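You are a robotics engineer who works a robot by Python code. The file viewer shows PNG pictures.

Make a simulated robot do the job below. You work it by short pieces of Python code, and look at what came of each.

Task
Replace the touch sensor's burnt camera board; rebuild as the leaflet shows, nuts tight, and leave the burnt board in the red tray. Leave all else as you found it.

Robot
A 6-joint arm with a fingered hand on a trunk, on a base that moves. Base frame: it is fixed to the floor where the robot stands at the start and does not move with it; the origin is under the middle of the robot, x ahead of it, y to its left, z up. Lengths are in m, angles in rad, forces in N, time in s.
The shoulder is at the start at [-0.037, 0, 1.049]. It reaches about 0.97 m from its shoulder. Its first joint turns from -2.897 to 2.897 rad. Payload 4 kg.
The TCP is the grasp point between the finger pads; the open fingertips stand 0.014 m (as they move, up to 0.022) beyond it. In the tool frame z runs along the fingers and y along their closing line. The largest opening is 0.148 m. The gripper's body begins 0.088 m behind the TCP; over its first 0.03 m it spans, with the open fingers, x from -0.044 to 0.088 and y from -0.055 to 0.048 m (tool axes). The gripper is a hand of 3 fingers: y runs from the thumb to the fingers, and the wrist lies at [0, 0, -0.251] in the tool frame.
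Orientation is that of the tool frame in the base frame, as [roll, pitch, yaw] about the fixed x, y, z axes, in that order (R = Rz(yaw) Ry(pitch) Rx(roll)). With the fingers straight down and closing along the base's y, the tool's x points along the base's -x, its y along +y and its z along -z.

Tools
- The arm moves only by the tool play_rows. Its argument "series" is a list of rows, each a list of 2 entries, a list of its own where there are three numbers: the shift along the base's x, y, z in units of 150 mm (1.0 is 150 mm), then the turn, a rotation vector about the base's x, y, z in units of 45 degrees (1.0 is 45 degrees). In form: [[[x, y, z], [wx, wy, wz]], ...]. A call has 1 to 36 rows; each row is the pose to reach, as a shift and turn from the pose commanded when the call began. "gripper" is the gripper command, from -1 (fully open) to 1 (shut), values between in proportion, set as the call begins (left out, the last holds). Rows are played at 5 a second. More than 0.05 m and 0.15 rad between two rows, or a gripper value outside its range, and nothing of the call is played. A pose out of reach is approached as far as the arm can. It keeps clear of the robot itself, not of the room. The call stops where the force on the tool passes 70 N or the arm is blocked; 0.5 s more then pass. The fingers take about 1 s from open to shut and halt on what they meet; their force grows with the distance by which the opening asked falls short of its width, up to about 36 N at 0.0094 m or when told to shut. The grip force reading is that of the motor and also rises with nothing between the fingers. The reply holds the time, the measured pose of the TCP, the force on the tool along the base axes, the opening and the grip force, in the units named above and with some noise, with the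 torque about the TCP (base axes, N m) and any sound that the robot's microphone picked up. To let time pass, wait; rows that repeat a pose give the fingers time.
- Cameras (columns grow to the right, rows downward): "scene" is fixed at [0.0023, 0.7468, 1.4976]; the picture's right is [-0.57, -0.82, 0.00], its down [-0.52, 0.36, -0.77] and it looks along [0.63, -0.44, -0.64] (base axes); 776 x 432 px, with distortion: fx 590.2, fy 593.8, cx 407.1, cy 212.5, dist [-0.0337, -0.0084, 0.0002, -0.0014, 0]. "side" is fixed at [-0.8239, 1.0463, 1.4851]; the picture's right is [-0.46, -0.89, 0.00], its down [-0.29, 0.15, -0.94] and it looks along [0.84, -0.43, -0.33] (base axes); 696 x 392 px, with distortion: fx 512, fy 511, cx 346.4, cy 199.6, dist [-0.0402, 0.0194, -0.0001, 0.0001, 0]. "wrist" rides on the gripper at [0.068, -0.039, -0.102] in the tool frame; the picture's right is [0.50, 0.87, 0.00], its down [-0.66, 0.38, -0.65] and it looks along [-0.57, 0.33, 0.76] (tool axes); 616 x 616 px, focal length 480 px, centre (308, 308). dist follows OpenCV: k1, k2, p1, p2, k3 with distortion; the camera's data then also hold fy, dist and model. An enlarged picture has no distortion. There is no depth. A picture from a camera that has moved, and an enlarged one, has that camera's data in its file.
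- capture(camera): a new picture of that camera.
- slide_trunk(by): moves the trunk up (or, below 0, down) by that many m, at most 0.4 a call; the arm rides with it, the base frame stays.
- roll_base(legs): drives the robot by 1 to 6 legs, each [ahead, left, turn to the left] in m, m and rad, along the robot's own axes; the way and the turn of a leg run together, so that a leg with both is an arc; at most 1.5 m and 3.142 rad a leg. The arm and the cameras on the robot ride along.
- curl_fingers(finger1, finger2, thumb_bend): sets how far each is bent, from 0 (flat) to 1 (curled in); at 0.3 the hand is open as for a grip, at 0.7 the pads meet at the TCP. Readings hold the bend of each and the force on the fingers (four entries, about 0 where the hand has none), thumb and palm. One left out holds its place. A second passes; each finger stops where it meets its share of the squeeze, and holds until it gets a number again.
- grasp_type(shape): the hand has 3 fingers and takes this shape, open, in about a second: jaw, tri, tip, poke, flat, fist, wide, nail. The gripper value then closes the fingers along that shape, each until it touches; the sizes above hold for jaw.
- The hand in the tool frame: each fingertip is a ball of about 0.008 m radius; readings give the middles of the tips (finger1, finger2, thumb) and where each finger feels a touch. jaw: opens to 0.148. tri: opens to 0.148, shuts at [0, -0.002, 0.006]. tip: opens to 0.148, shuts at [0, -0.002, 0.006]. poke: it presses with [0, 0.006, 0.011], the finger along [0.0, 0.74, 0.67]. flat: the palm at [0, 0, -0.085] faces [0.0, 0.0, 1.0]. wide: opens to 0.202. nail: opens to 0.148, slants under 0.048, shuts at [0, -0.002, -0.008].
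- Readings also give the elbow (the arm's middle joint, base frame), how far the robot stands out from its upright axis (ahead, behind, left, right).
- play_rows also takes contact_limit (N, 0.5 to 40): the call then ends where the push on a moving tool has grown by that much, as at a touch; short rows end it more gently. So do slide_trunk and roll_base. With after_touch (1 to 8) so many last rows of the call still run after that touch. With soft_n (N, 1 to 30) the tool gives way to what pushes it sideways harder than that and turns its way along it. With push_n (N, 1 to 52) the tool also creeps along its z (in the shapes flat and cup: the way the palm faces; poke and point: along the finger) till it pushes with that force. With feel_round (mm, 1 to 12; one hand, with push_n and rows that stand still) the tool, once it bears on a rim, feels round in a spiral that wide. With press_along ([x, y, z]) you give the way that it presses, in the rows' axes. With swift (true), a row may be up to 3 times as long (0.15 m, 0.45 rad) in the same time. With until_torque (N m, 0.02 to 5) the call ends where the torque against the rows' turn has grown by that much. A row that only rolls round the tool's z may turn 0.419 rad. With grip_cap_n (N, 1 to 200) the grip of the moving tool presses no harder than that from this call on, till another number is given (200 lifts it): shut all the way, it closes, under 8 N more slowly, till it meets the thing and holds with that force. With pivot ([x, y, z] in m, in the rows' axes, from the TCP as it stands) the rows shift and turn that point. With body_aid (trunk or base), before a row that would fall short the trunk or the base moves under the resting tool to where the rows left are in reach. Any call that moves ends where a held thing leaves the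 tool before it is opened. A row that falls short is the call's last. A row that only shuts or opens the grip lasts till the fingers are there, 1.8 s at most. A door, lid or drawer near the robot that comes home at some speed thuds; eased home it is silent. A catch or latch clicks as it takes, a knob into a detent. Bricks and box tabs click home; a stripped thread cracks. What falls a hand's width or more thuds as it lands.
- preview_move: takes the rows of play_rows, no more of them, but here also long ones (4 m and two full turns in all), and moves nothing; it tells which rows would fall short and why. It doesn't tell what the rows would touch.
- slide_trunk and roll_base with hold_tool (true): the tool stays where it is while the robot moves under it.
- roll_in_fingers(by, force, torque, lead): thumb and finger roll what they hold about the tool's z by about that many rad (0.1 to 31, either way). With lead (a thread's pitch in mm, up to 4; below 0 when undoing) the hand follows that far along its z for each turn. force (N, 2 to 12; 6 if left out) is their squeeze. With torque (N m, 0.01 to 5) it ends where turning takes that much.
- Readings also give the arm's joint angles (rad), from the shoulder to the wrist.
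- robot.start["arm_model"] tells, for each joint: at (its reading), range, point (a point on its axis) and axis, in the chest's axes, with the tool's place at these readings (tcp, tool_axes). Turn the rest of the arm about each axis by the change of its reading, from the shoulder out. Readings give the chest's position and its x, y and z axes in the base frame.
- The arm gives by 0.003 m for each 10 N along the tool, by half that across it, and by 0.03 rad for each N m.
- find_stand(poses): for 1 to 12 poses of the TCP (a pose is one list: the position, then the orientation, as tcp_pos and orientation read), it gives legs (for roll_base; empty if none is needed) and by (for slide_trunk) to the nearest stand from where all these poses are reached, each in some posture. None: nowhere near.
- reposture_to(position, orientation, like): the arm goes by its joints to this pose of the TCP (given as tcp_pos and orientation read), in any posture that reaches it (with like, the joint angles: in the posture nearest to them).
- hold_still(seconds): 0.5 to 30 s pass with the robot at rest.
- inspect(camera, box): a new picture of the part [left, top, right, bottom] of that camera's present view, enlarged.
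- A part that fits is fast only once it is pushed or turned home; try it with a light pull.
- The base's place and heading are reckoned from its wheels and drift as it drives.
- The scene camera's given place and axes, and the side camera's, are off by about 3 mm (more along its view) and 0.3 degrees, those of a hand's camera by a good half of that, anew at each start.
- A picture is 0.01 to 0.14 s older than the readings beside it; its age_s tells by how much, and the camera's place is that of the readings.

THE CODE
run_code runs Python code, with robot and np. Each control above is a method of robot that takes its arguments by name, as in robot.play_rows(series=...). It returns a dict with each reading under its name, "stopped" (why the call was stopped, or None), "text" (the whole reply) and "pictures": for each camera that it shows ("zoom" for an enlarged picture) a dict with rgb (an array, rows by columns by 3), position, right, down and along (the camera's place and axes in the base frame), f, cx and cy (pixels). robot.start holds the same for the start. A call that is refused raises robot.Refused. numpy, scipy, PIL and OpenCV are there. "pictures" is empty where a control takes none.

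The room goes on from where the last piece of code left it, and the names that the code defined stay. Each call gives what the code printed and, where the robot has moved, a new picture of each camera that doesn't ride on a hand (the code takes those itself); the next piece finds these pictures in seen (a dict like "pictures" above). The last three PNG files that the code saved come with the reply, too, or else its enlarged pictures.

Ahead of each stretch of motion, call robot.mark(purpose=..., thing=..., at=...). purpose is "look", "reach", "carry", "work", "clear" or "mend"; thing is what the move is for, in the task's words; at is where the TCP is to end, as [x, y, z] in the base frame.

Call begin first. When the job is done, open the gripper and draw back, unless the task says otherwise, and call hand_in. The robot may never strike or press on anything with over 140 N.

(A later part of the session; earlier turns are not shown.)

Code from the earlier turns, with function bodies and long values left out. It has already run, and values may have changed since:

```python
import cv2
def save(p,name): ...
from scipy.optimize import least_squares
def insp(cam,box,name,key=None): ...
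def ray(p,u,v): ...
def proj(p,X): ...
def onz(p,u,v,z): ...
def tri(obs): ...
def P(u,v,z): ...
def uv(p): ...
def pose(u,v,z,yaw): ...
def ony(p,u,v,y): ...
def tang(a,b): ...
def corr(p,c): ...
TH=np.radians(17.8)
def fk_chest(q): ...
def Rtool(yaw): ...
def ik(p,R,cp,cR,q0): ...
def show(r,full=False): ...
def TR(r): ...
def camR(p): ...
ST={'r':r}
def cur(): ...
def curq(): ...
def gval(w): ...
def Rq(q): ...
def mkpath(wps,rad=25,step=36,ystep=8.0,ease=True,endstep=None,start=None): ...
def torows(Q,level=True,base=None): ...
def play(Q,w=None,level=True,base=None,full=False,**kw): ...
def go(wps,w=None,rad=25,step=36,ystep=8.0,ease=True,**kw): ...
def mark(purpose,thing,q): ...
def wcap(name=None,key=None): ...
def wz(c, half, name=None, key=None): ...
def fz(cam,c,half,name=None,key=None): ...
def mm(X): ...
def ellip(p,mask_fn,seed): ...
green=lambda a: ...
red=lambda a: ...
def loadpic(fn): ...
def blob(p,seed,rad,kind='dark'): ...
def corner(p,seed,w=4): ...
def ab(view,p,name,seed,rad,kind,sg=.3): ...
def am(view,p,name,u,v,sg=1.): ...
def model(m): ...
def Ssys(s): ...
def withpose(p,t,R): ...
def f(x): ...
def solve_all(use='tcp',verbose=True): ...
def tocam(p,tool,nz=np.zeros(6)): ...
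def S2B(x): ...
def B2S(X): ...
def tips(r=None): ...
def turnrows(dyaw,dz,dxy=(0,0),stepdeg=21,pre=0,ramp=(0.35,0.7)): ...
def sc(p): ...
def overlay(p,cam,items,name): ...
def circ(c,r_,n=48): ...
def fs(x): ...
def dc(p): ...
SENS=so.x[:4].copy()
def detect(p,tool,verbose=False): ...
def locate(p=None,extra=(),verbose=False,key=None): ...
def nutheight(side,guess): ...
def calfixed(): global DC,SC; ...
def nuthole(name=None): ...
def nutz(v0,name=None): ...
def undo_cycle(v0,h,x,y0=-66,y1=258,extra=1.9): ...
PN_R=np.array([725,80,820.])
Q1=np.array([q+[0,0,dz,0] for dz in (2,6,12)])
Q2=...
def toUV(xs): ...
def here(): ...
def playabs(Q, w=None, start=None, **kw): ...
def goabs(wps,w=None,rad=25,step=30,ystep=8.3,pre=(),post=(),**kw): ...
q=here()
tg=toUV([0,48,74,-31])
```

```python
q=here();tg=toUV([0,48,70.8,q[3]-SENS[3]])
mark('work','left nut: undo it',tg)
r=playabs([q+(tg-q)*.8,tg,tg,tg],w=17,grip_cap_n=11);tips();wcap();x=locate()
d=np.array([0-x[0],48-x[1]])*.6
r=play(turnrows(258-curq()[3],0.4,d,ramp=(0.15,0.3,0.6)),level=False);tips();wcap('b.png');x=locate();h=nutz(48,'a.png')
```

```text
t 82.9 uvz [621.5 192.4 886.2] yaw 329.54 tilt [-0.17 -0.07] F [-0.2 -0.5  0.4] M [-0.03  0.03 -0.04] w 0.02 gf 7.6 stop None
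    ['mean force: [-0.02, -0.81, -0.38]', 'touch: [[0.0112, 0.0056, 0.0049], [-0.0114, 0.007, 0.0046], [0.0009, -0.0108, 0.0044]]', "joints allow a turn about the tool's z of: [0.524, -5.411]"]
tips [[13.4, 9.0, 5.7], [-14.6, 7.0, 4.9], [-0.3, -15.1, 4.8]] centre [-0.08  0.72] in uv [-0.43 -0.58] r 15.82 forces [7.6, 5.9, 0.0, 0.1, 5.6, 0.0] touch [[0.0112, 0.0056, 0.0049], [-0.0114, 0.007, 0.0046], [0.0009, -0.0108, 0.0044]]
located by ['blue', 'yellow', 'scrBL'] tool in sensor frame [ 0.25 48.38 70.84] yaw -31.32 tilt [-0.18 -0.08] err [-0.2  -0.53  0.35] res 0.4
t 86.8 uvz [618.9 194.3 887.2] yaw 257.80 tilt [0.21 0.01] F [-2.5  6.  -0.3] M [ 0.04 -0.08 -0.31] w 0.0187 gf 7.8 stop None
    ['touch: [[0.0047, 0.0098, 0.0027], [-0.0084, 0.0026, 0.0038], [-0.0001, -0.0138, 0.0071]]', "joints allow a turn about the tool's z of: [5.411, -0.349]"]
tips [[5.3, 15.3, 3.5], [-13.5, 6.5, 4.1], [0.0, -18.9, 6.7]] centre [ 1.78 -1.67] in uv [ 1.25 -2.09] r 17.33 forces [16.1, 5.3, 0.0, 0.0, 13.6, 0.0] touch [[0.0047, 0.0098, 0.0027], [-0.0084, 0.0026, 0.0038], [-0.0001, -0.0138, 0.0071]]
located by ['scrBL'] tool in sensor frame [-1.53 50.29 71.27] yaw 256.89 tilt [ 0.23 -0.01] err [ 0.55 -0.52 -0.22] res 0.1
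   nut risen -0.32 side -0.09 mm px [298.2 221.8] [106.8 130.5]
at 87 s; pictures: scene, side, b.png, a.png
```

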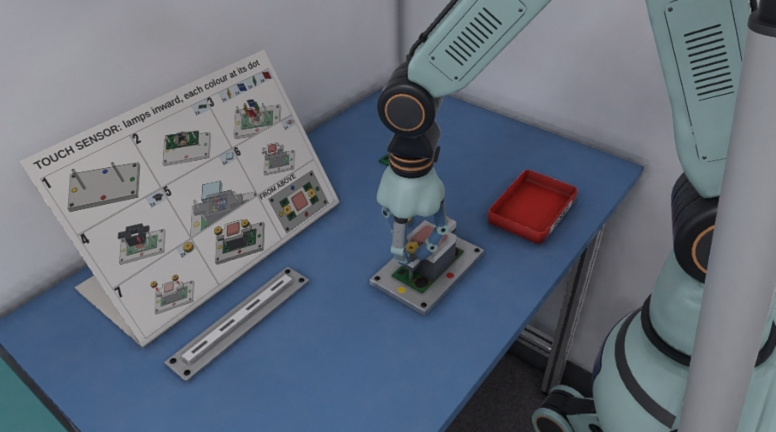

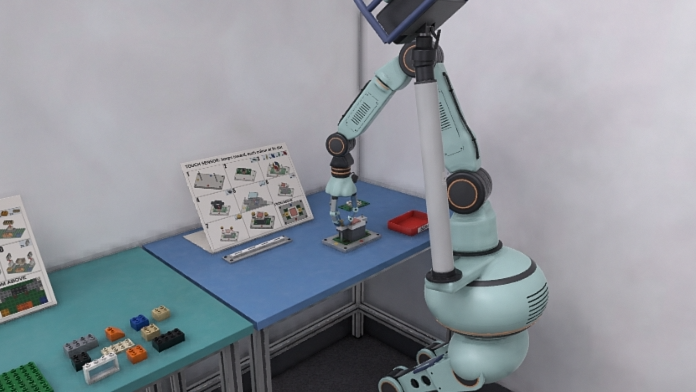

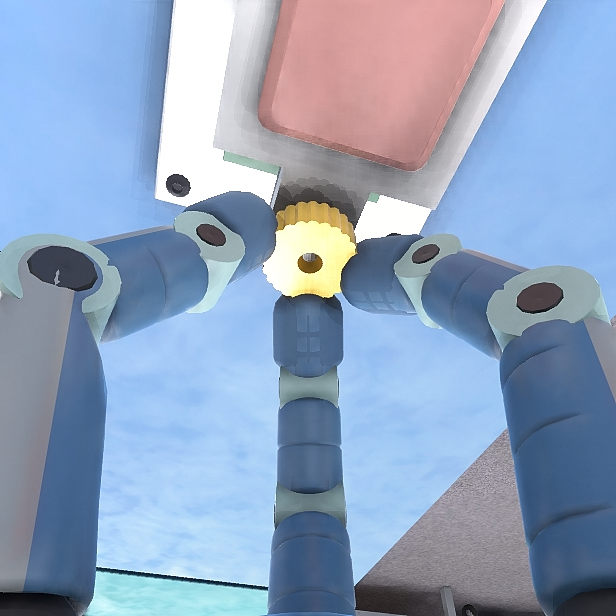

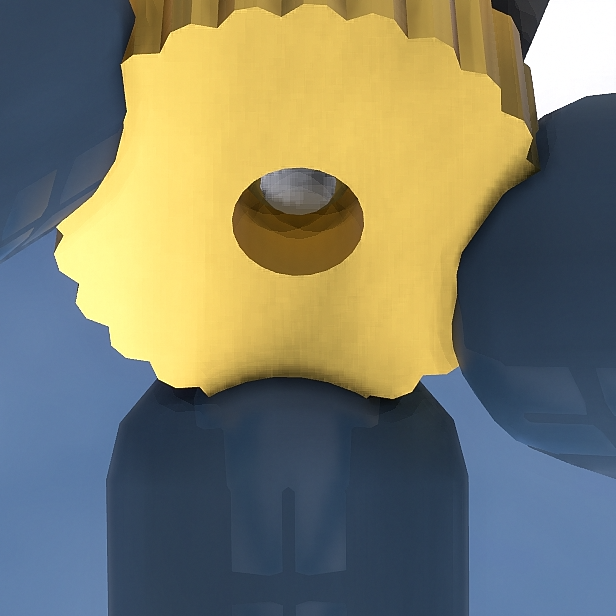

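```python
mark('mend','left nut: grip it harder to loosen it',toUV([0,48,71,-31]))
Q=turnrows(-30-curq()[3],0.3,pre=2);fr=np.linspace(0,1,len(Q));Q[:,2]+=2.5*np.abs(np.sin(np.pi*np.clip(fr*1.1-.1,0,1)))**.5
r=play(Q,w=28,level=False);wcap();x=locate()
q=here();tg=toUV([0,48,70.8,q[3]-SENS[3]]);tg[:2]=q[:2]+(tg-q)[:2]*.8
mark('work','left nut: undo it',tg)
r=playabs([tg,tg,tg,tg,tg],w=0,grip_cap_n=22);tips();wcap('a.png');x=locate()
q=curq()
r=play([q+[0,0,0,a] for a in (4,10,18,28,38,48,55)],level=False);tips();wcap('b.png');x=locate()
```

```text
t 92.2 uvz [620.4 192.3 887.5] yaw 329.82 tilt [-0.1  -0.05] F [-0.1 -0.1  0.6] M [ 0.01 -0.    0.  ] w 0.0285 gf 0.0 stop None
    ["joints allow a turn about the tool's z of: [0.524, -5.411]"]
located by ['yellow'] tool in sensor frame [-0.37 47.97 71.57] yaw -31.01 tilt [-0.08 -0.08] err [ 0.29 -0.79 -0.22] res 0.1
t 94.0 uvz [620.8 193.9 886.5] yaw 330.17 tilt [-0.14 -0.02] F [-0.9  0.1 -0.8] M [-0.01 -0.03  0.01] w 0.0208 gf 15.1 stop None
    ['mean force: [-0.81, 0.45, -0.02]', 'touch: [[0.0115, 0.0075, 0.0053], [-0.01, 0.0061, 0.0043], [0.0009, -0.0113, 0.0049]]', "joints allow a turn about the tool's z of: [0.524, -5.411]"]
tips [[14.8, 9.0, 5.4], [-13.9, 7.1, 4.1], [0.3, -14.4, 4.5]] centre [0.89 1.43] in uv [ 0.06 -1.68] r 15.84 forces [14.5, 11.9, 0.1, 0.1, 12.8, 0.1] touch [[0.0115, 0.0075, 0.0053], [-0.01, 0.0061, 0.0043], [0.0009, -0.0113, 0.0049]]
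located by ['blue', 'yellow'] tool in sensor frame [-0.19 48.37 70.72] yaw -30.63 tilt [-0.14 -0.08] err [ 0.03 -2.03 -0.07] res 0.1
t 95.9 uvz [618.1 191.3 884.9] yaw 25.23 tilt [-0.17 -0.04] F [-8.2 -4.4 -0.5] M [ 0.07 -0.04 -0.05] w 0.0206 gf 22.0 stop None
    ['touch: [[0.0148, 0.0042, 0.0034], [-0.0076, 0.0077, 0.0071], [-0.0002, -0.0111, 0.0041]]', "joints allow a turn about the tool's z of: [1.396, -4.538]"]
tips [[17.8, 4.7, 3.6], [-8.4, 7.5, 3.5], [0.6, -11.9, 3.3]] centre [4.22 1.56] in uv [4.48 0.38] r 13.94 forces [22.5, 21.4, 0.0, 0.1, 21.2, 0.1] touch [[0.0148, 0.0042, 0.0034], [-0.0076, 0.0077, 0.0071], [-0.0002, -0.0111, 0.0041]]
located by ['yellow', 'scrFL'] tool in sensor frame [-2.48 47.39 69.55] yaw 24.51 tilt [-0.17 -0.05] err [ 0.48 -0.45  0.36] res 0.3
at 96 s; pictures: scene, side, a.png, b.png
```

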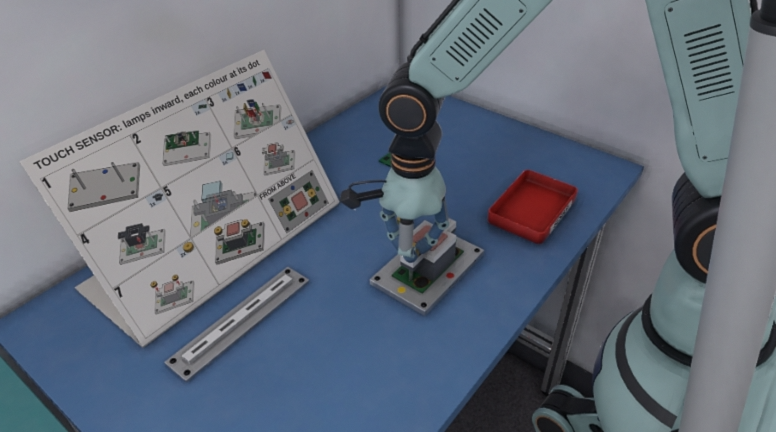

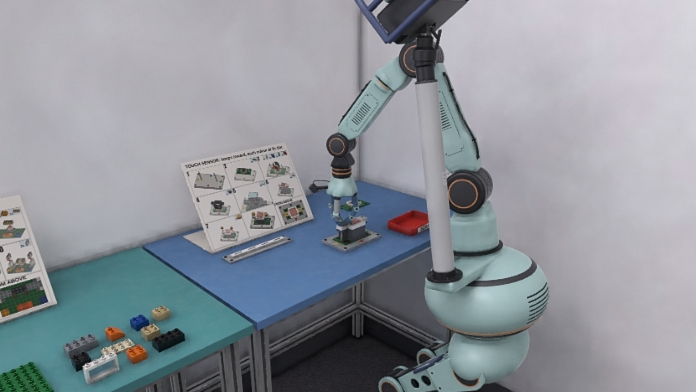

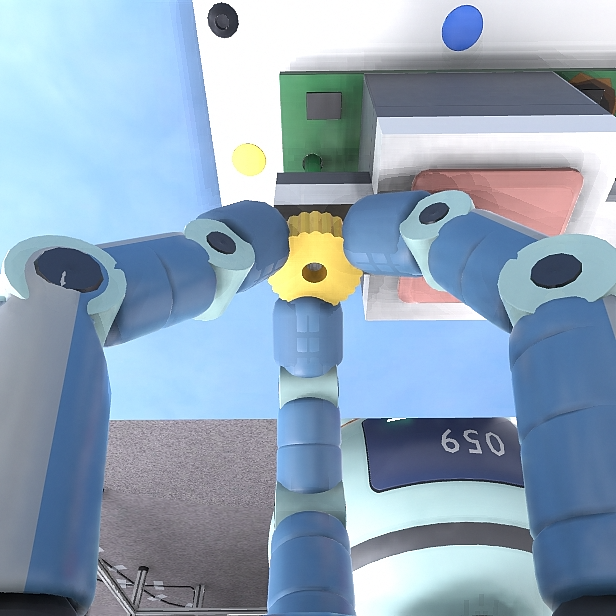

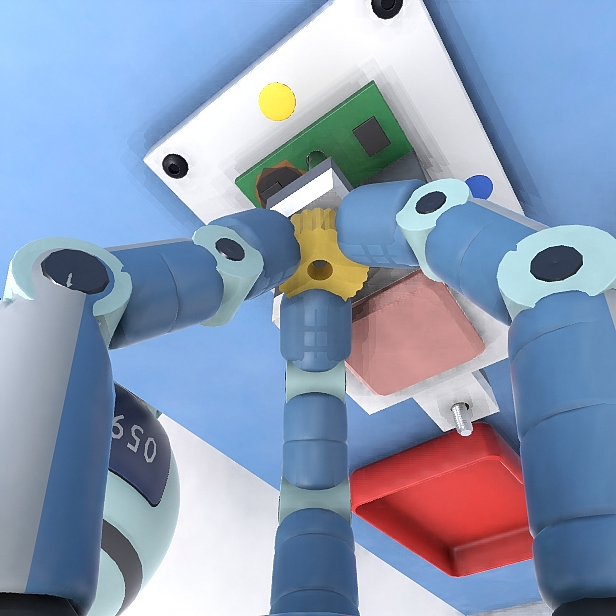

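```python
r=play(turnrows(258-curq()[3],0.7,pre=2),w=19.5,level=False,grip_cap_n=7);tips();wcap('b.png');x=locate(verbose=True);h=nutz(48,'a.png')
```

```text
t 100.2 uvz [624.5 194.8 888.3] yaw 257.92 tilt [0.15 0.26] F [ 4.1  4.7 -3.3] M [ 0.04 -0.   -0.01] w 0.0207 gf 0.1 stop None
    ['touch: [[0.0155, 0.0054, 0.0048], [-0.0065, 0.0083, 0.0067], [0.0011, -0.0102, 0.0038]]', "joints allow a turn about the tool's z of: [5.411, -0.349]"]
tips [[19.9, 6.1, 4.9], [-9.8, 8.5, 5.1], [0.6, -11.9, 3.3]] centre [4.71 3.04] in uv [-3.96 -3.96] r 15.5 forces [6.2, 9.3, 0.1, 0.0, 8.1, 0.1] touch [[0.0155, 0.0054, 0.0048], [-0.0065, 0.0083, 0.0067], [0.0011, -0.0102, 0.0038]]
red [-15.3  -9.4] [1.49 1.95] False
yellow [ 8.7 12.9] [1.18 1.55] False
scrFL [-4.8  1.9] [1.64 1.89] False
scrBL [-5.1  1.8] [1.02 1.  ] True
located by ['scrBL'] tool in sensor frame [ 1.93 50.32 71.99] yaw 257.11 tilt [0.09 0.22] err [-1.62 -0.94 -0.6 ] res 0.2
   nut risen 0.80 side -0.10 mm px [362.6 242. ] [105.8 130.2]
at 100 s; pictures: scene, side, b.png, a.png
```

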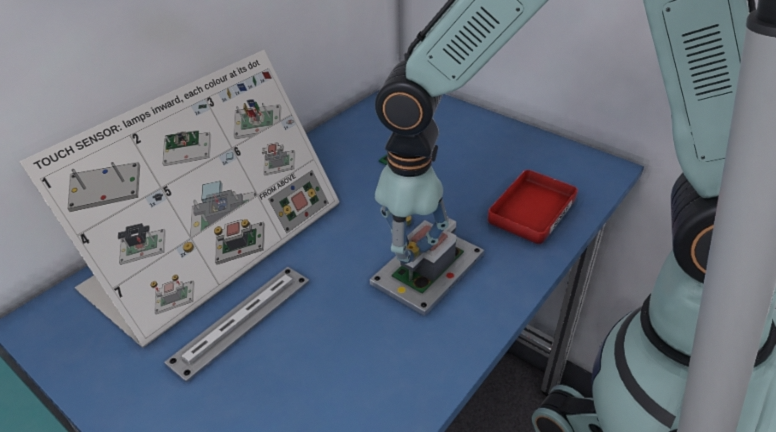

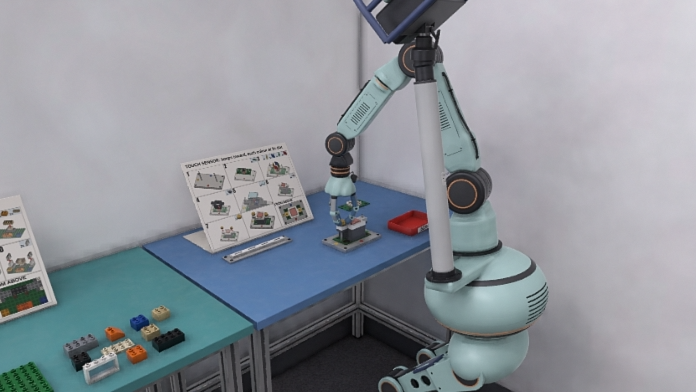

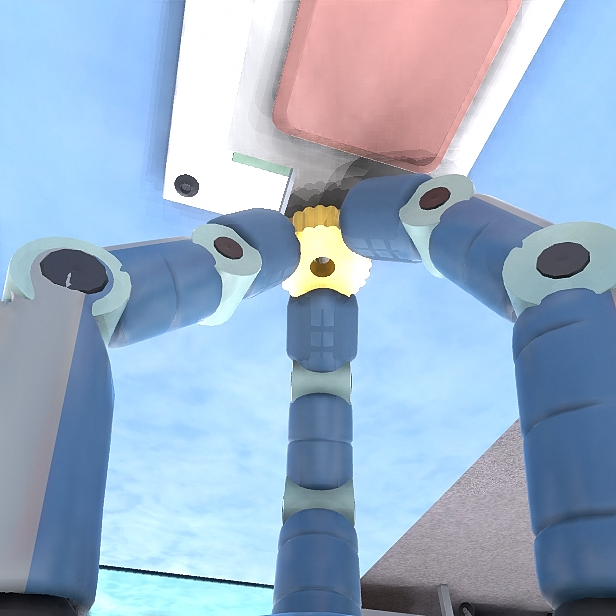

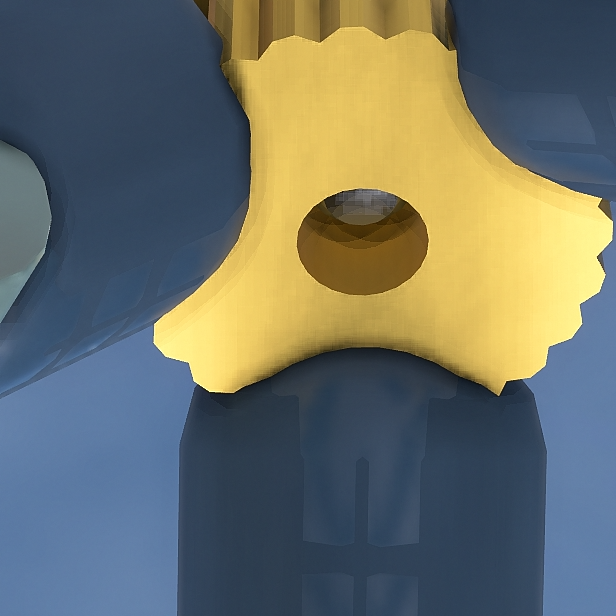

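```python
def undo_cycle2(v0,h,back_dz,y0=-66,y1=258,extra=0.9,zoff=70.6):
    q=curq();Q=turnrows(y0-q[3],back_dz,pre=1);fr=np.linspace(0,1,len(Q));Q[:,2]+=2.0*np.abs(np.sin(np.pi*fr))**.5*(h<3)
    play(Q,w=27.5,level=False);wcap();x=locate()
    d=np.array([0-x[0],v0-x[1],zoff+h-x[2],0]);d[:2]*=.8
    q=curq();Q=turnrows(y1-q[3],extra,pre=3)+d
    r=play(Q,w=19.5,level=False,grip_cap_n=7);tips();wcap('b.png');x=locate();h=nutz(v0,'a.png')
    return h,x
hn=0.8
for i in range(3):
    h,x=undo_cycle2(48,hn,0.4 if i==0 else 0);hn+=0.9;print('expected',hn,'seen',h)
    if abs(h-hn)>0.8 or ST['r']['stopped']: break
```

```text
t 105.6 uvz [619.4 191.7 893.2] yaw 298.48 tilt [-0.36  0.98] F [-7.5  2.4  8.9] M [0.12 0.   0.06] w 0.0261 gf 0.0 stop None
    ['touch: [-, [-0.0089, 0.0082, 0.01], [0.0001, -0.0128, 0.0085]]', 'out of reach, approached as far as the arm can: row 19 (row 19: joint 6 at its end (1 is at the shoulder); short by 0.002 m and 0.087 rad)', "joints allow a turn about the tool's z of: [0.0, -5.934]"]
located by ['scrBL'] tool in sensor frame [-1.17 47.94 77.33] yaw -62.41 tilt [-0.35  0.96] err [ 0.49 -0.31 -0.17] res 0.1
t 110.2 uvz [622.8 191.5 894.1] yaw 257.75 tilt [0.47 1.48] F [-4.3  2.7 26.3] M [ 0.1   0.03 -0.02] w 0.0244 gf 4.8 stop None
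    ['touch: [[0.011, 0.0064, 0.0089], [-0.0108, 0.0071, 0.0101], [0.001, -0.011, 0.0091]]', "joints allow a turn about the tool's z of: [5.585, -0.349]"]
tips [[12.9, 10.0, 3.1], [-12.6, 8.3, 2.9], [0.2, -11.3, 2.0]] centre [0.57 2.92] in uv [-2.97  0.07] r 14.22 forces [5.6, 13.3, 0.0, 0.0, 12.2, 0.0] touch [[0.011, 0.0064, 0.0089], [-0.0108, 0.0071, 0.0101], [0.001, -0.011, 0.0091]]
located by ['scrBL'] tool in sensor frame [ 1.38 46.96 77.82] yaw 256.85 tilt [0.45 1.44] err [-0.33 -1.   -0.57] res 0.2
Traceback (most recent call last):
  File "code50", line 11, in <module>
    h,x=undo_cycle2(48,hn,0.4 if i==0 else 0);hn+=0.9;print('expected',hn,'seen',h)
        ~~~~~~~~~~~^^^^^^^^^^^^^^^^^^^^^^^^^^
  File "code50", line 7, in undo_cycle2
    r=play(Q,w=19.5,level=False,grip_cap_n=7);tips();wcap('b.png');x=locate();h=nutz(v0,'a.png')
                                                                                ~~~~^^^^^^^^^^^^
  File "code41", line 14, in nutz
    z,u,v,sz=nuthole(name);cam=tocam(z,z['tool'],ST['nz'])
             ~~~~~~~^^^^^^
  File "code41", line 10, in nuthole
    i=min(c,key=lambda i:np.hypot(*(ce[i]-308)))
ValueError: min() iterable argument is empty
at 110 s; pictures: scene, side, b.png, a.png
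```

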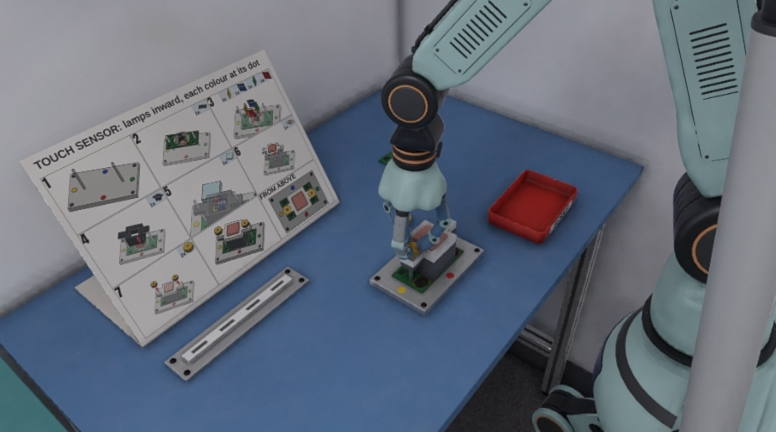

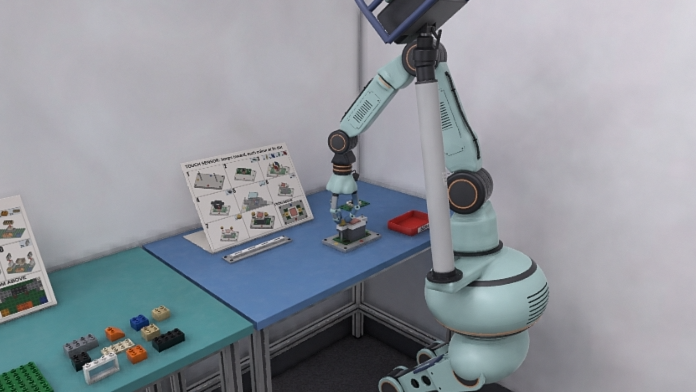

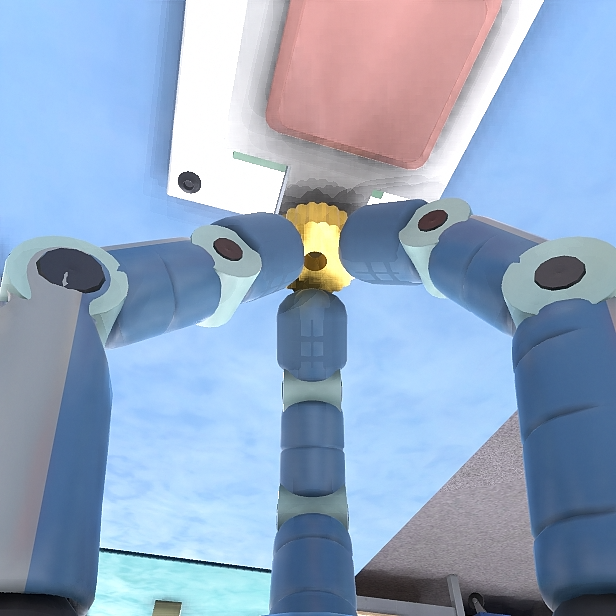

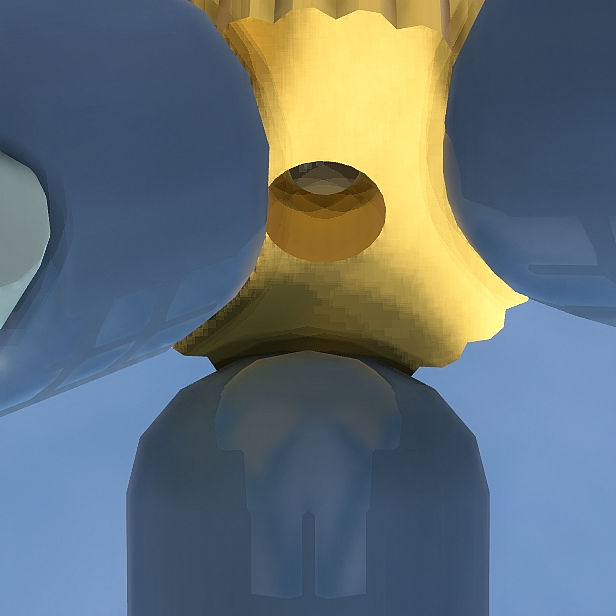

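```python
mark('mend','left nut: open wider and grip anew',toUV([0,48,74,-55]))
Q=turnrows(-54-curq()[3],0,pre=3);n=len(Q)
Q[:,2]+=np.interp(np.arange(n),[0,1,n-5,n-1],[5,7,7,3])
r=play(Q,w=34,level=False);tips();wcap('b.png');x=locate(verbose=True);fz('scene',toUV([0,48,72,0])[:3],25,'c.png');h=nutz(48,'a.png')
```

```text
t 114.5 uvz [623.4 190.6 887.2] yaw 306.22 tilt [-0.69  1.2 ] F [0.  0.4 0.3] M [0.01 0.01 0.01] w 0.0336 gf 0.1 stop None
    ['touch: [[0.0251, 0.0143, 0.0123], -, -]', "joints allow a turn about the tool's z of: [0.0, -5.76]"]
tips [[21.3, 12.2, 5.2], [-22.2, 11.8, 6.3], [-0.2, -24.7, 6.1]] centre [-0.34  0.1 ] in uv [-0.28  0.22] r 24.8 forces [0.8, 0.0, 0.1, 0.1, 0.1, 0.0] touch [[0.0251, 0.0143, 0.0123], None, None]
red [ -4.2 -13.8] [1.39 1.75] False
yellow [-1.7  0.7] [1.01 0.97] True
scrBL [-2.   0.4] [1.02 1.01] True
located by ['yellow', 'scrBL'] tool in sensor frame [ 2.15 46.47 71.02] yaw -54.52 tilt [-0.69  1.17] err [-0.19 -0.54 -0.47] res 0.2
   nut risen 0.80 side 0.08 mm px [306.7 318.8] [100.  127.9]
at 115 s; pictures: scene, side, b.png, c.png, a.png
```

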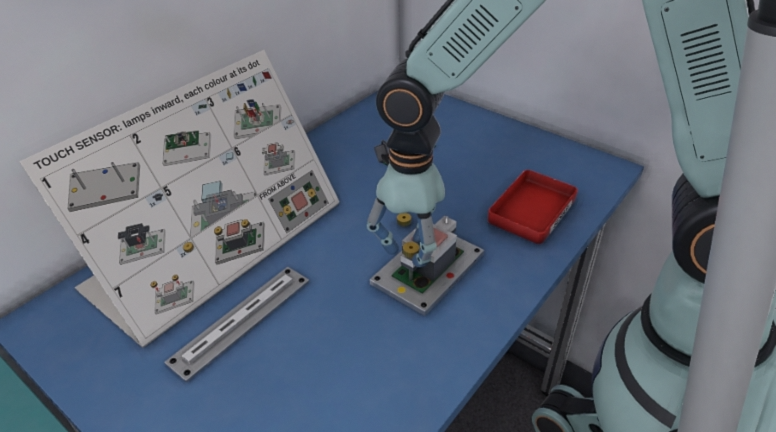

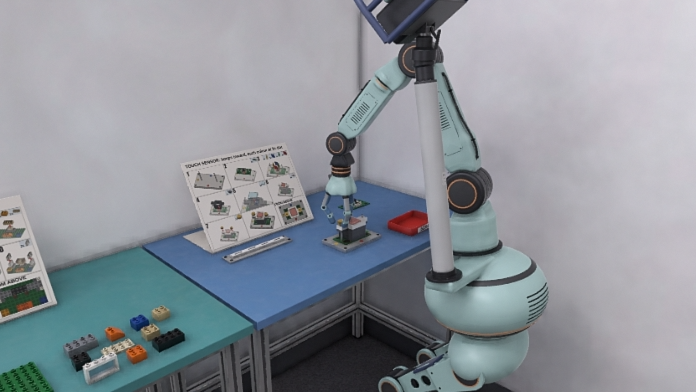

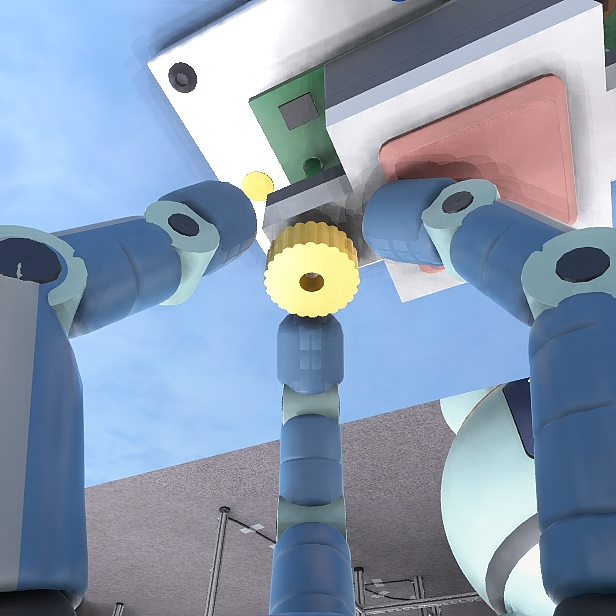

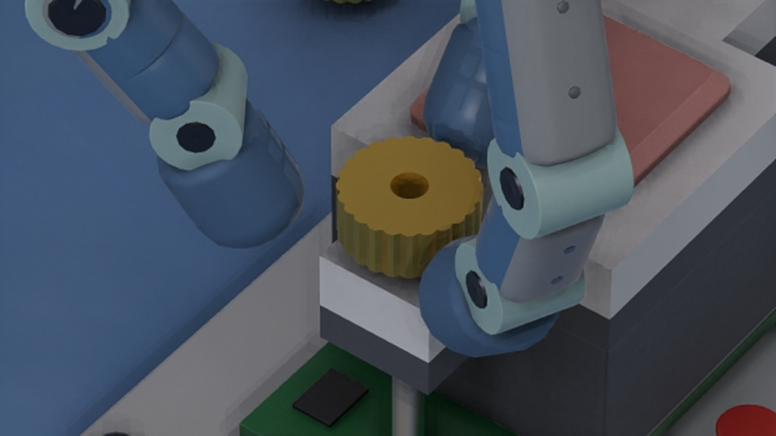

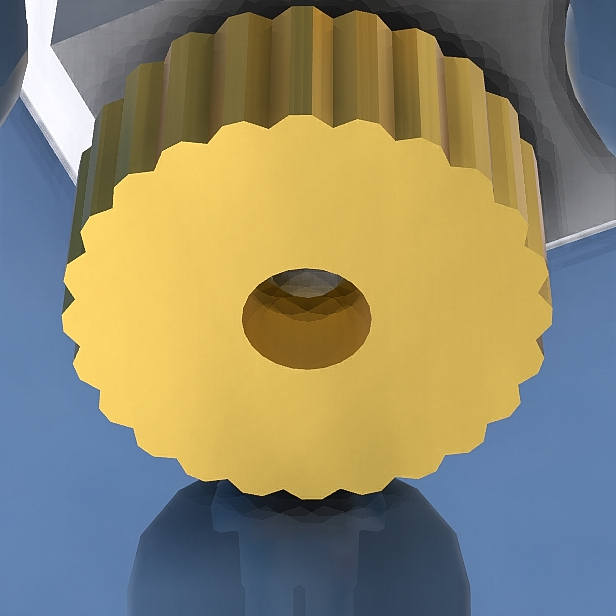

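```python
mark('work','left nut: undo it',toUV([0,48,75,270]))
q=curq();d=np.array([-x[0],48-x[1],71.6-x[2],0])
r=play([q+d*.7,q+d,q+d,q+d],w=19.5,level=True,grip_cap_n=7);c=tips();wcap();x=locate()
def bad(r,lim=6): return r['stopped'] or np.abs(r['contact_force']).max()>lim or 'out of reach' in r['text']
if not bad(r):
    r=play(turnrows(271-curq()[3],0.9),level=False);tips();wcap('b.png');x=locate();h=nutz(48,'a.png')
```

```text
t 115.5 uvz [621.3 192.2 886.5] yaw 306.22 tilt [ 0.22 -0.05] F [ 1.3 -3.1  0.2] M [-0.01 -0.02  0.05] w 0.0235 gf 5.1 stop None
    ['touch: [[0.0114, 0.005, 0.0063], [-0.0112, 0.0058, 0.0049], [-0.0002, -0.012, 0.0046]]', "joints allow a turn about the tool's z of: [0.0, -5.934]"]
tips [[16.1, 9.3, 6.1], [-14.5, 9.3, 5.3], [-0.2, -18.2, 5.4]] centre [ 0.8  -0.21] in uv [ 0.64 -0.52] r 18.02 forces [4.6, 3.1, 0.1, 0.0, 3.1, 0.0] touch [[0.0114, 0.005, 0.0063], [-0.0112, 0.0058, 0.0049], [-0.0002, -0.012, 0.0046]]
located by ['yellow', 'scrBL'] tool in sensor frame [-0.8  47.71 71.96] yaw -54.62 tilt [ 0.17 -0.07] err [-1.05 -0.96  1.17] res 0.4
t 119.6 uvz [620.1 192.4 888.3] yaw 271.33 tilt [-0.08 -0.46] F [-0.3  0.3 -3. ] M [-0.02  0.02 -0.06] w 0.0228 gf 7.0 stop None
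    ['touch: [[0.0122, 0.0051, 0.004], [-0.0113, 0.0048, 0.0049], [0.0003, -0.0124, 0.0057]]', "joints allow a turn about the tool's z of: [5.76, -0.175]"]
tips [[16.1, 9.3, 6.1], [-16.4, 8.5, 5.5], [0.1, -18.2, 5.5]] centre [0.06 0.23] in uv [-0.22 -0.07] r 18.43 forces [5.5, 3.9, 0.0, 0.1, 5.4, 0.1] touch [[0.0122, 0.0051, 0.004], [-0.0113, 0.0048, 0.0049], [0.0003, -0.0124, 0.0057]]
located by ['scrBL'] tool in sensor frame [-0.83 47.7  72.03] yaw 270.36 tilt [-0.09 -0.51] err [ 0.12 -1.16 -0.56] res 0.2
Traceback (most recent call last):
  File "code52", line 7, in <module>
    r=play(turnrows(271-curq()[3],0.9),level=False);tips();wcap('b.png');x=locate();h=nutz(48,'a.png')
                                                                                      ~~~~^^^^^^^^^^^^
  File "code41", line 14, in nutz
    z,u,v,sz=nuthole(name);cam=tocam(z,z['tool'],ST['nz'])
             ~~~~~~~^^^^^^
  File "code41", line 10, in nuthole
    i=min(c,key=lambda i:np.hypot(*(ce[i]-308)))
ValueError: min() iterable argument is empty
at 120 s; pictures: scene, side, b.png, a.png
```

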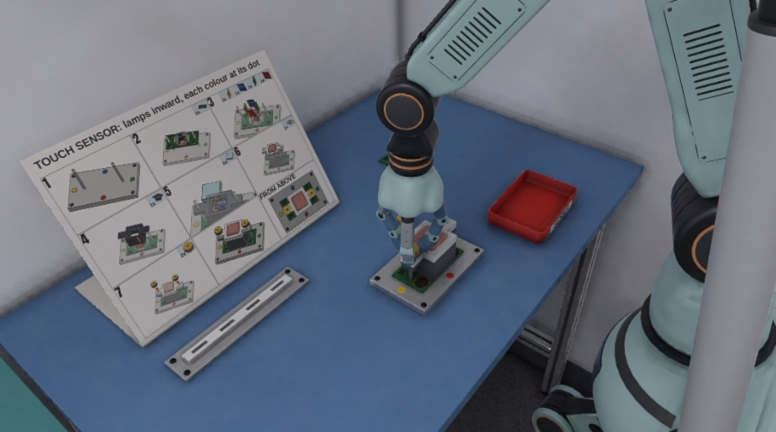

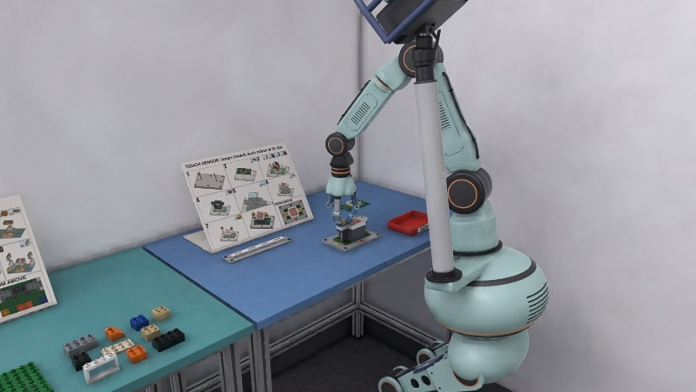

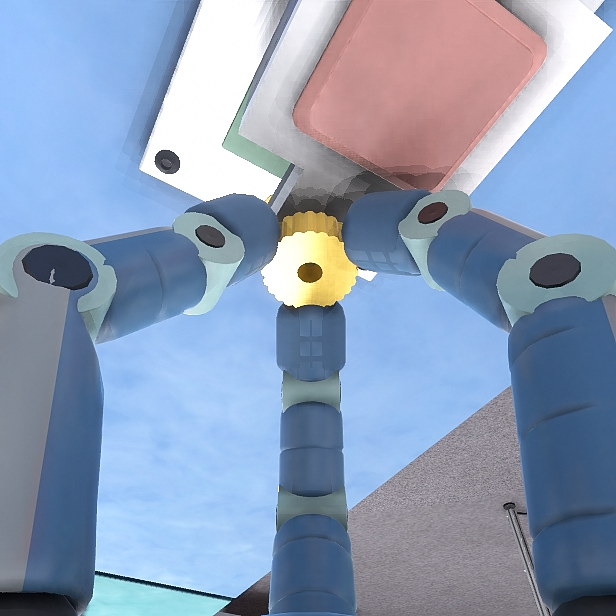

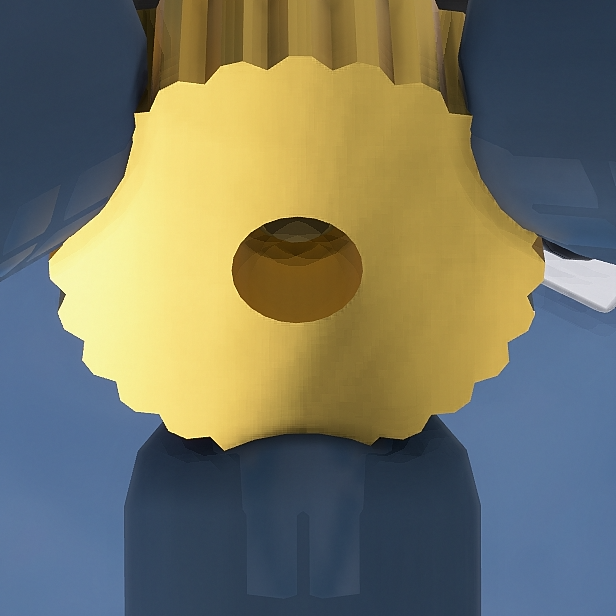

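```python
from scipy.ndimage import map_coordinates
def radfit(g,c,a,b,sign=1,lo=.7,hi=1.3,it=3):
    c=np.array(c,float)
    for _ in range(it):
        an=np.linspace(0,2*np.pi,72,endpoint=False);s_=np.linspace(lo,hi,121);pts=[]
        for t_ in an:
            xs=c[0]+s_*a*np.cos(t_);ys=c[1]+s_*b*np.sin(t_)
            pr=np.gradient(map_coordinates(g,[ys,xs],order=1,mode='nearest'))*sign;i=np.argmax(pr);pts.append((xs[i],ys[i]))
        pts=np.array(pts)
        def f(x): return (np.hypot((pts[:,0]-x[0])/x[2],(pts[:,1]-x[1])/x[3])-1)*a
        so=least_squares(f,[c[0],c[1],a,b],loss='cauchy',f_scale=.7);c=so.x[:2];a,b=so.x[2:];lo,hi=.85,1.15
    return c[0]+.5,c[1]+.5,np.round([2*a,2*b,np.median(np.abs(so.fun))],1)
def nuthole(name=None):
    z=wz((312,280),60,name);a=z['rgb'].astype(np.float32)
    g=cv2.GaussianBlur(a[...,0]+a[...,1],(0,0),1.0)
    yy,xx=np.mgrid[-80:81,-80:81];e=np.hypot(xx/65,yy/53);k=np.where(e<.95,-1./(e<.95).sum(),0)+np.where((e>1.05)&(e<1.22),1./((e>1.05)&(e<1.22)).sum(),0)
    sc_=cv2.filter2D(np.log(g+5),-1,k.astype(np.float32))[150:450,180:440];j=np.unravel_index(np.argmax(sc_),sc_.shape)
    return (z,)+radfit(np.log(g+5),(j[1]+180,j[0]+150),65,53)
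h=nutz(48)
def undo_cycle3(v0,h,y0,y1,extra=0.9,zoff=70.7,back=0):
    q=curq();Q=turnrows(y0-q[3],back,pre=2);fr=np.linspace(0,1,len(Q));Q[:,2]+=2.5*np.abs(np.sin(np.pi*np.clip(fr*1.1-.1,0,1)))**.5*(h<3)
    r=play(Q,w=30,level=False);wcap();x=locate()
    if bad(r,3) or max(r['finger forces'])>2: print('CHECK');return None
    d=np.array([0-x[0],v0-x[1],zoff+h-x[2],0]);d[:2]*=.7
    q=curq();Q=turnrows(y1-q[3],extra,pre=3)+d
    r=play(Q,w=19.5,level=False,grip_cap_n=7);tips();wcap('b.png');x=locate();h=nutz(v0,'a.png')
    return None if bad(r) else h
hn=1.7
if abs(h-hn)<.6:
  for i in range(2):
    h=undo_cycle3(48,hn,-52,272);hn+=0.9;print('expected',hn,'seen',h)
    if h is None or abs(h-hn)>0.7: break
```

```text
nut risen 1.26 side -0.06 mm px [297.4 270.2] [130.5 105.    0.2]
t 124.4 uvz [620.5 192.4 888.4] yaw 307.71 tilt [-0.14 -0.25] F [-0.4 -0.3  0. ] M [-0.   -0.01  0.  ] w 0.0298 gf 0.0 stop None
    ["joints allow a turn about the tool's z of: [0.0, -5.934]"]
located by ['yellow', 'scrBL'] tool in sensor frame [-0.29 47.89 72.46] yaw -52.97 tilt [-0.12 -0.29] err [ 0.22 -1.02 -0.23] res 0.2
t 129.5 uvz [620.6 192.7 888.7] yaw 272.18 tilt [-0.02 -0.34] F [-0.4  0.1  1.3] M [-0.01  0.03 -0.04] w 0.0233 gf 4.4 stop None
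    ['touch: [[0.0117, 0.0047, 0.0046], [-0.0115, 0.0064, 0.0058], [0.0011, -0.0124, 0.005]]', "joints allow a turn about the tool's z of: [5.76, -0.175]"]
tips [[16.3, 8.6, 4.5], [-15.8, 10.5, 6.4], [-0.1, -18.0, 4.5]] centre [-0.29  0.47] in uv [-0.48  0.27] r 18.47 forces [3.9, 3.5, 0.1, 0.0, 3.8, 0.0] touch [[0.0117, 0.0047, 0.0046], [-0.0115, 0.0064, 0.0058], [0.0011, -0.0124, 0.005]]
located by ['scrBL'] tool in sensor frame [-0.53 48.16 72.49] yaw 271.26 tilt [-0.04 -0.39] err [-0.12 -1.04 -0.5 ] res 0.1
   nut risen 2.18 side -0.08 mm px [306.7 271.6] [130.6 105.    0.2]
expected 2.6 seen 2.180000000000005
t 134.3 uvz [621.9 192.4 889.4] yaw 307.65 tilt [0.11 0.01] F [-0.5 -0.4 -0.7] M [0.01 0.03 0.06] w 0.0291 gf 0.1 stop None
    ["joints allow a turn about the tool's z of: [0.0, -5.934]"]
located by ['yellow', 'scrBL'] tool in sensor frame [-0.31 48.04 73.66] yaw -52.94 tilt [ 0.08 -0.02] err [-1.17 -0.86 -0.03] res 0.2
t 139.2 uvz [621.6 192.7 889.4] yaw 272.47 tilt [-0.2  -0.12] F [-0.7  0.8 -0.5] M [-0.02 -0.   -0.01] w 0.0222 gf 7.1 stop None
    ['touch: [[0.0102, 0.0061, 0.0053], [-0.0099, 0.0069, 0.005], [0.0009, -0.0117, 0.0045]]', "joints allow a turn about the tool's z of: [5.76, -0.175]"]
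tips [[14.6, 9.2, 5.1], [-16.6, 9.4, 5.4], [-0.2, -17.5, 4.5]] centre [-1.06  0.43] in uv [-0.47  1.04] r 17.95 forces [7.0, 5.8, 0.1, 0.1, 5.1, 0.0] touch [[0.0102, 0.0061, 0.0053], [-0.0099, 0.0069, 0.005], [0.0009, -0.0117, 0.0045]]
located by ['scrBL'] tool in sensor frame [ 0.06 47.46 72.96] yaw 271.52 tilt [-0.23 -0.18] err [-0.47 -1.75 -0.73] res 0.2
   nut risen 2.46 side -0.19 mm px [307.1 283.5] [130.7 104.6   0.2]
expected 3.5 seen 2.4600000000000044
at 139 s; pictures: scene, side, b.png, a.png
```

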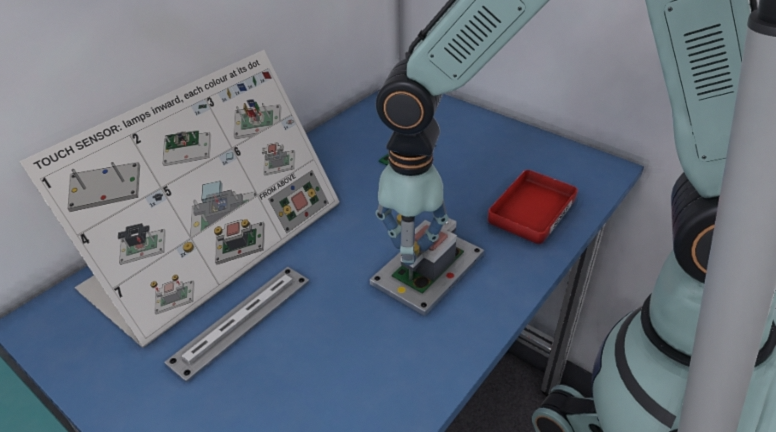

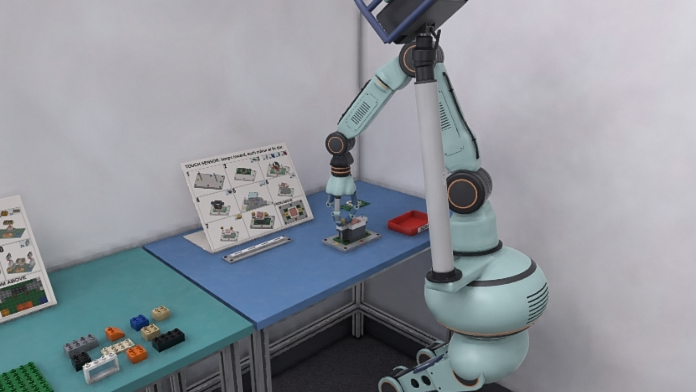

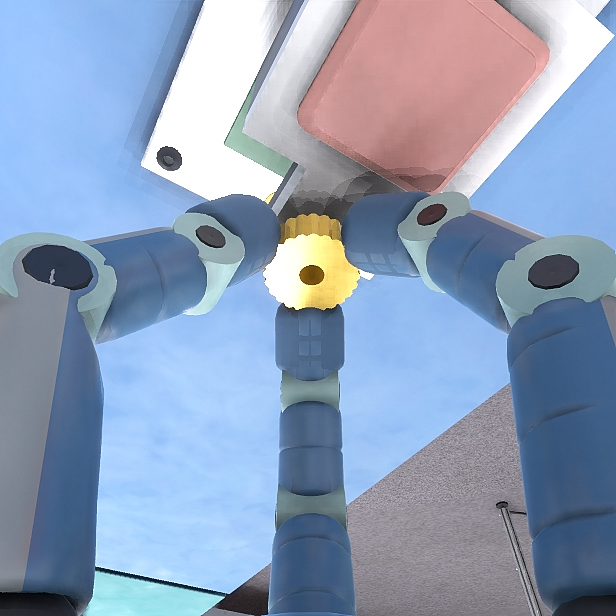

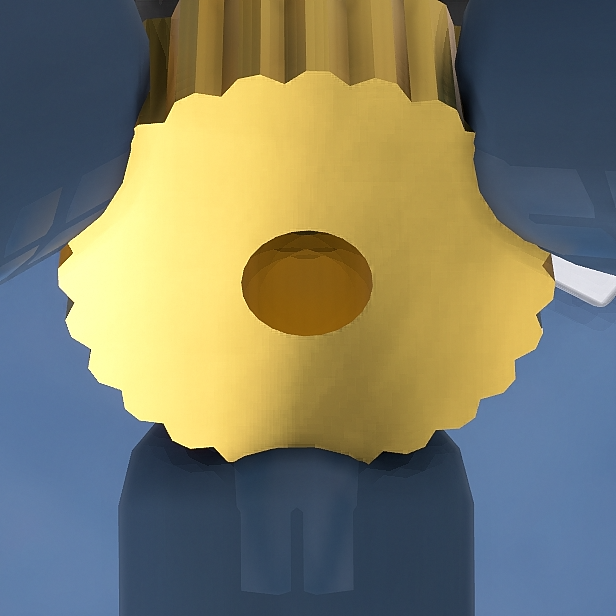

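```python
h=undo_cycle3(48,3.5,-52,272,extra=2.3,zoff=70.4);print(h)
fz('side',toUV([0,48,72,0])[:3],20,'c.png');
```

```text
t 144.0 uvz [621.3 192.4 889.8] yaw 307.48 tilt [ 0.22 -0.34] F [-0.5  0.7  0.3] M [ 0.03 -0.04  0.02] w 0.0314 gf 0.0 stop None
    ["joints allow a turn about the tool's z of: [0.0, -5.934]"]
located by ['yellow', 'scrBL'] tool in sensor frame [ 0.01 47.96 74.07] yaw -52.50 tilt [ 0.25 -0.37] err [-0.22 -0.93 -0.02] res 0.6
t 149.1 uvz [623.2 191.8 891.4] yaw 272.24 tilt [ 0.05 -0.34] F [ 0.2  0.5 -1.2] M [ 0.03 -0.02 -0.02] w 0.0223 gf 4.7 stop None
    ['touch: [[0.0102, 0.0074, 0.0061], [-0.0102, 0.0059, 0.006], [0.0002, -0.0121, 0.005]]', "joints allow a turn about the tool's z of: [5.76, -0.175]"]
tips [[16.3, 8.5, 5.8], [-16.0, 8.1, 6.0], [0.4, -18.1, 5.0]] centre [0.25 0.04] in uv [-0.03 -0.25] r 18.14 forces [4.4, 4.1, 0.0, 0.0, 3.4, 0.0] touch [[0.0102, 0.0074, 0.0061], [-0.0102, 0.0059, 0.006], [0.0002, -0.0121, 0.005]]
located by ['scrBL'] tool in sensor frame [-0.17 48.31 75.58] yaw 271.54 tilt [-0.02 -0.35] err [-2.31  0.04 -0.11] res 0.2
   nut risen 6.02 side -0.09 mm px [314.1 281.2] [130.1 104.2   0.5]
6.0200000000000085
at 149 s; pictures: scene, side, b.png, a.png, c.png
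```

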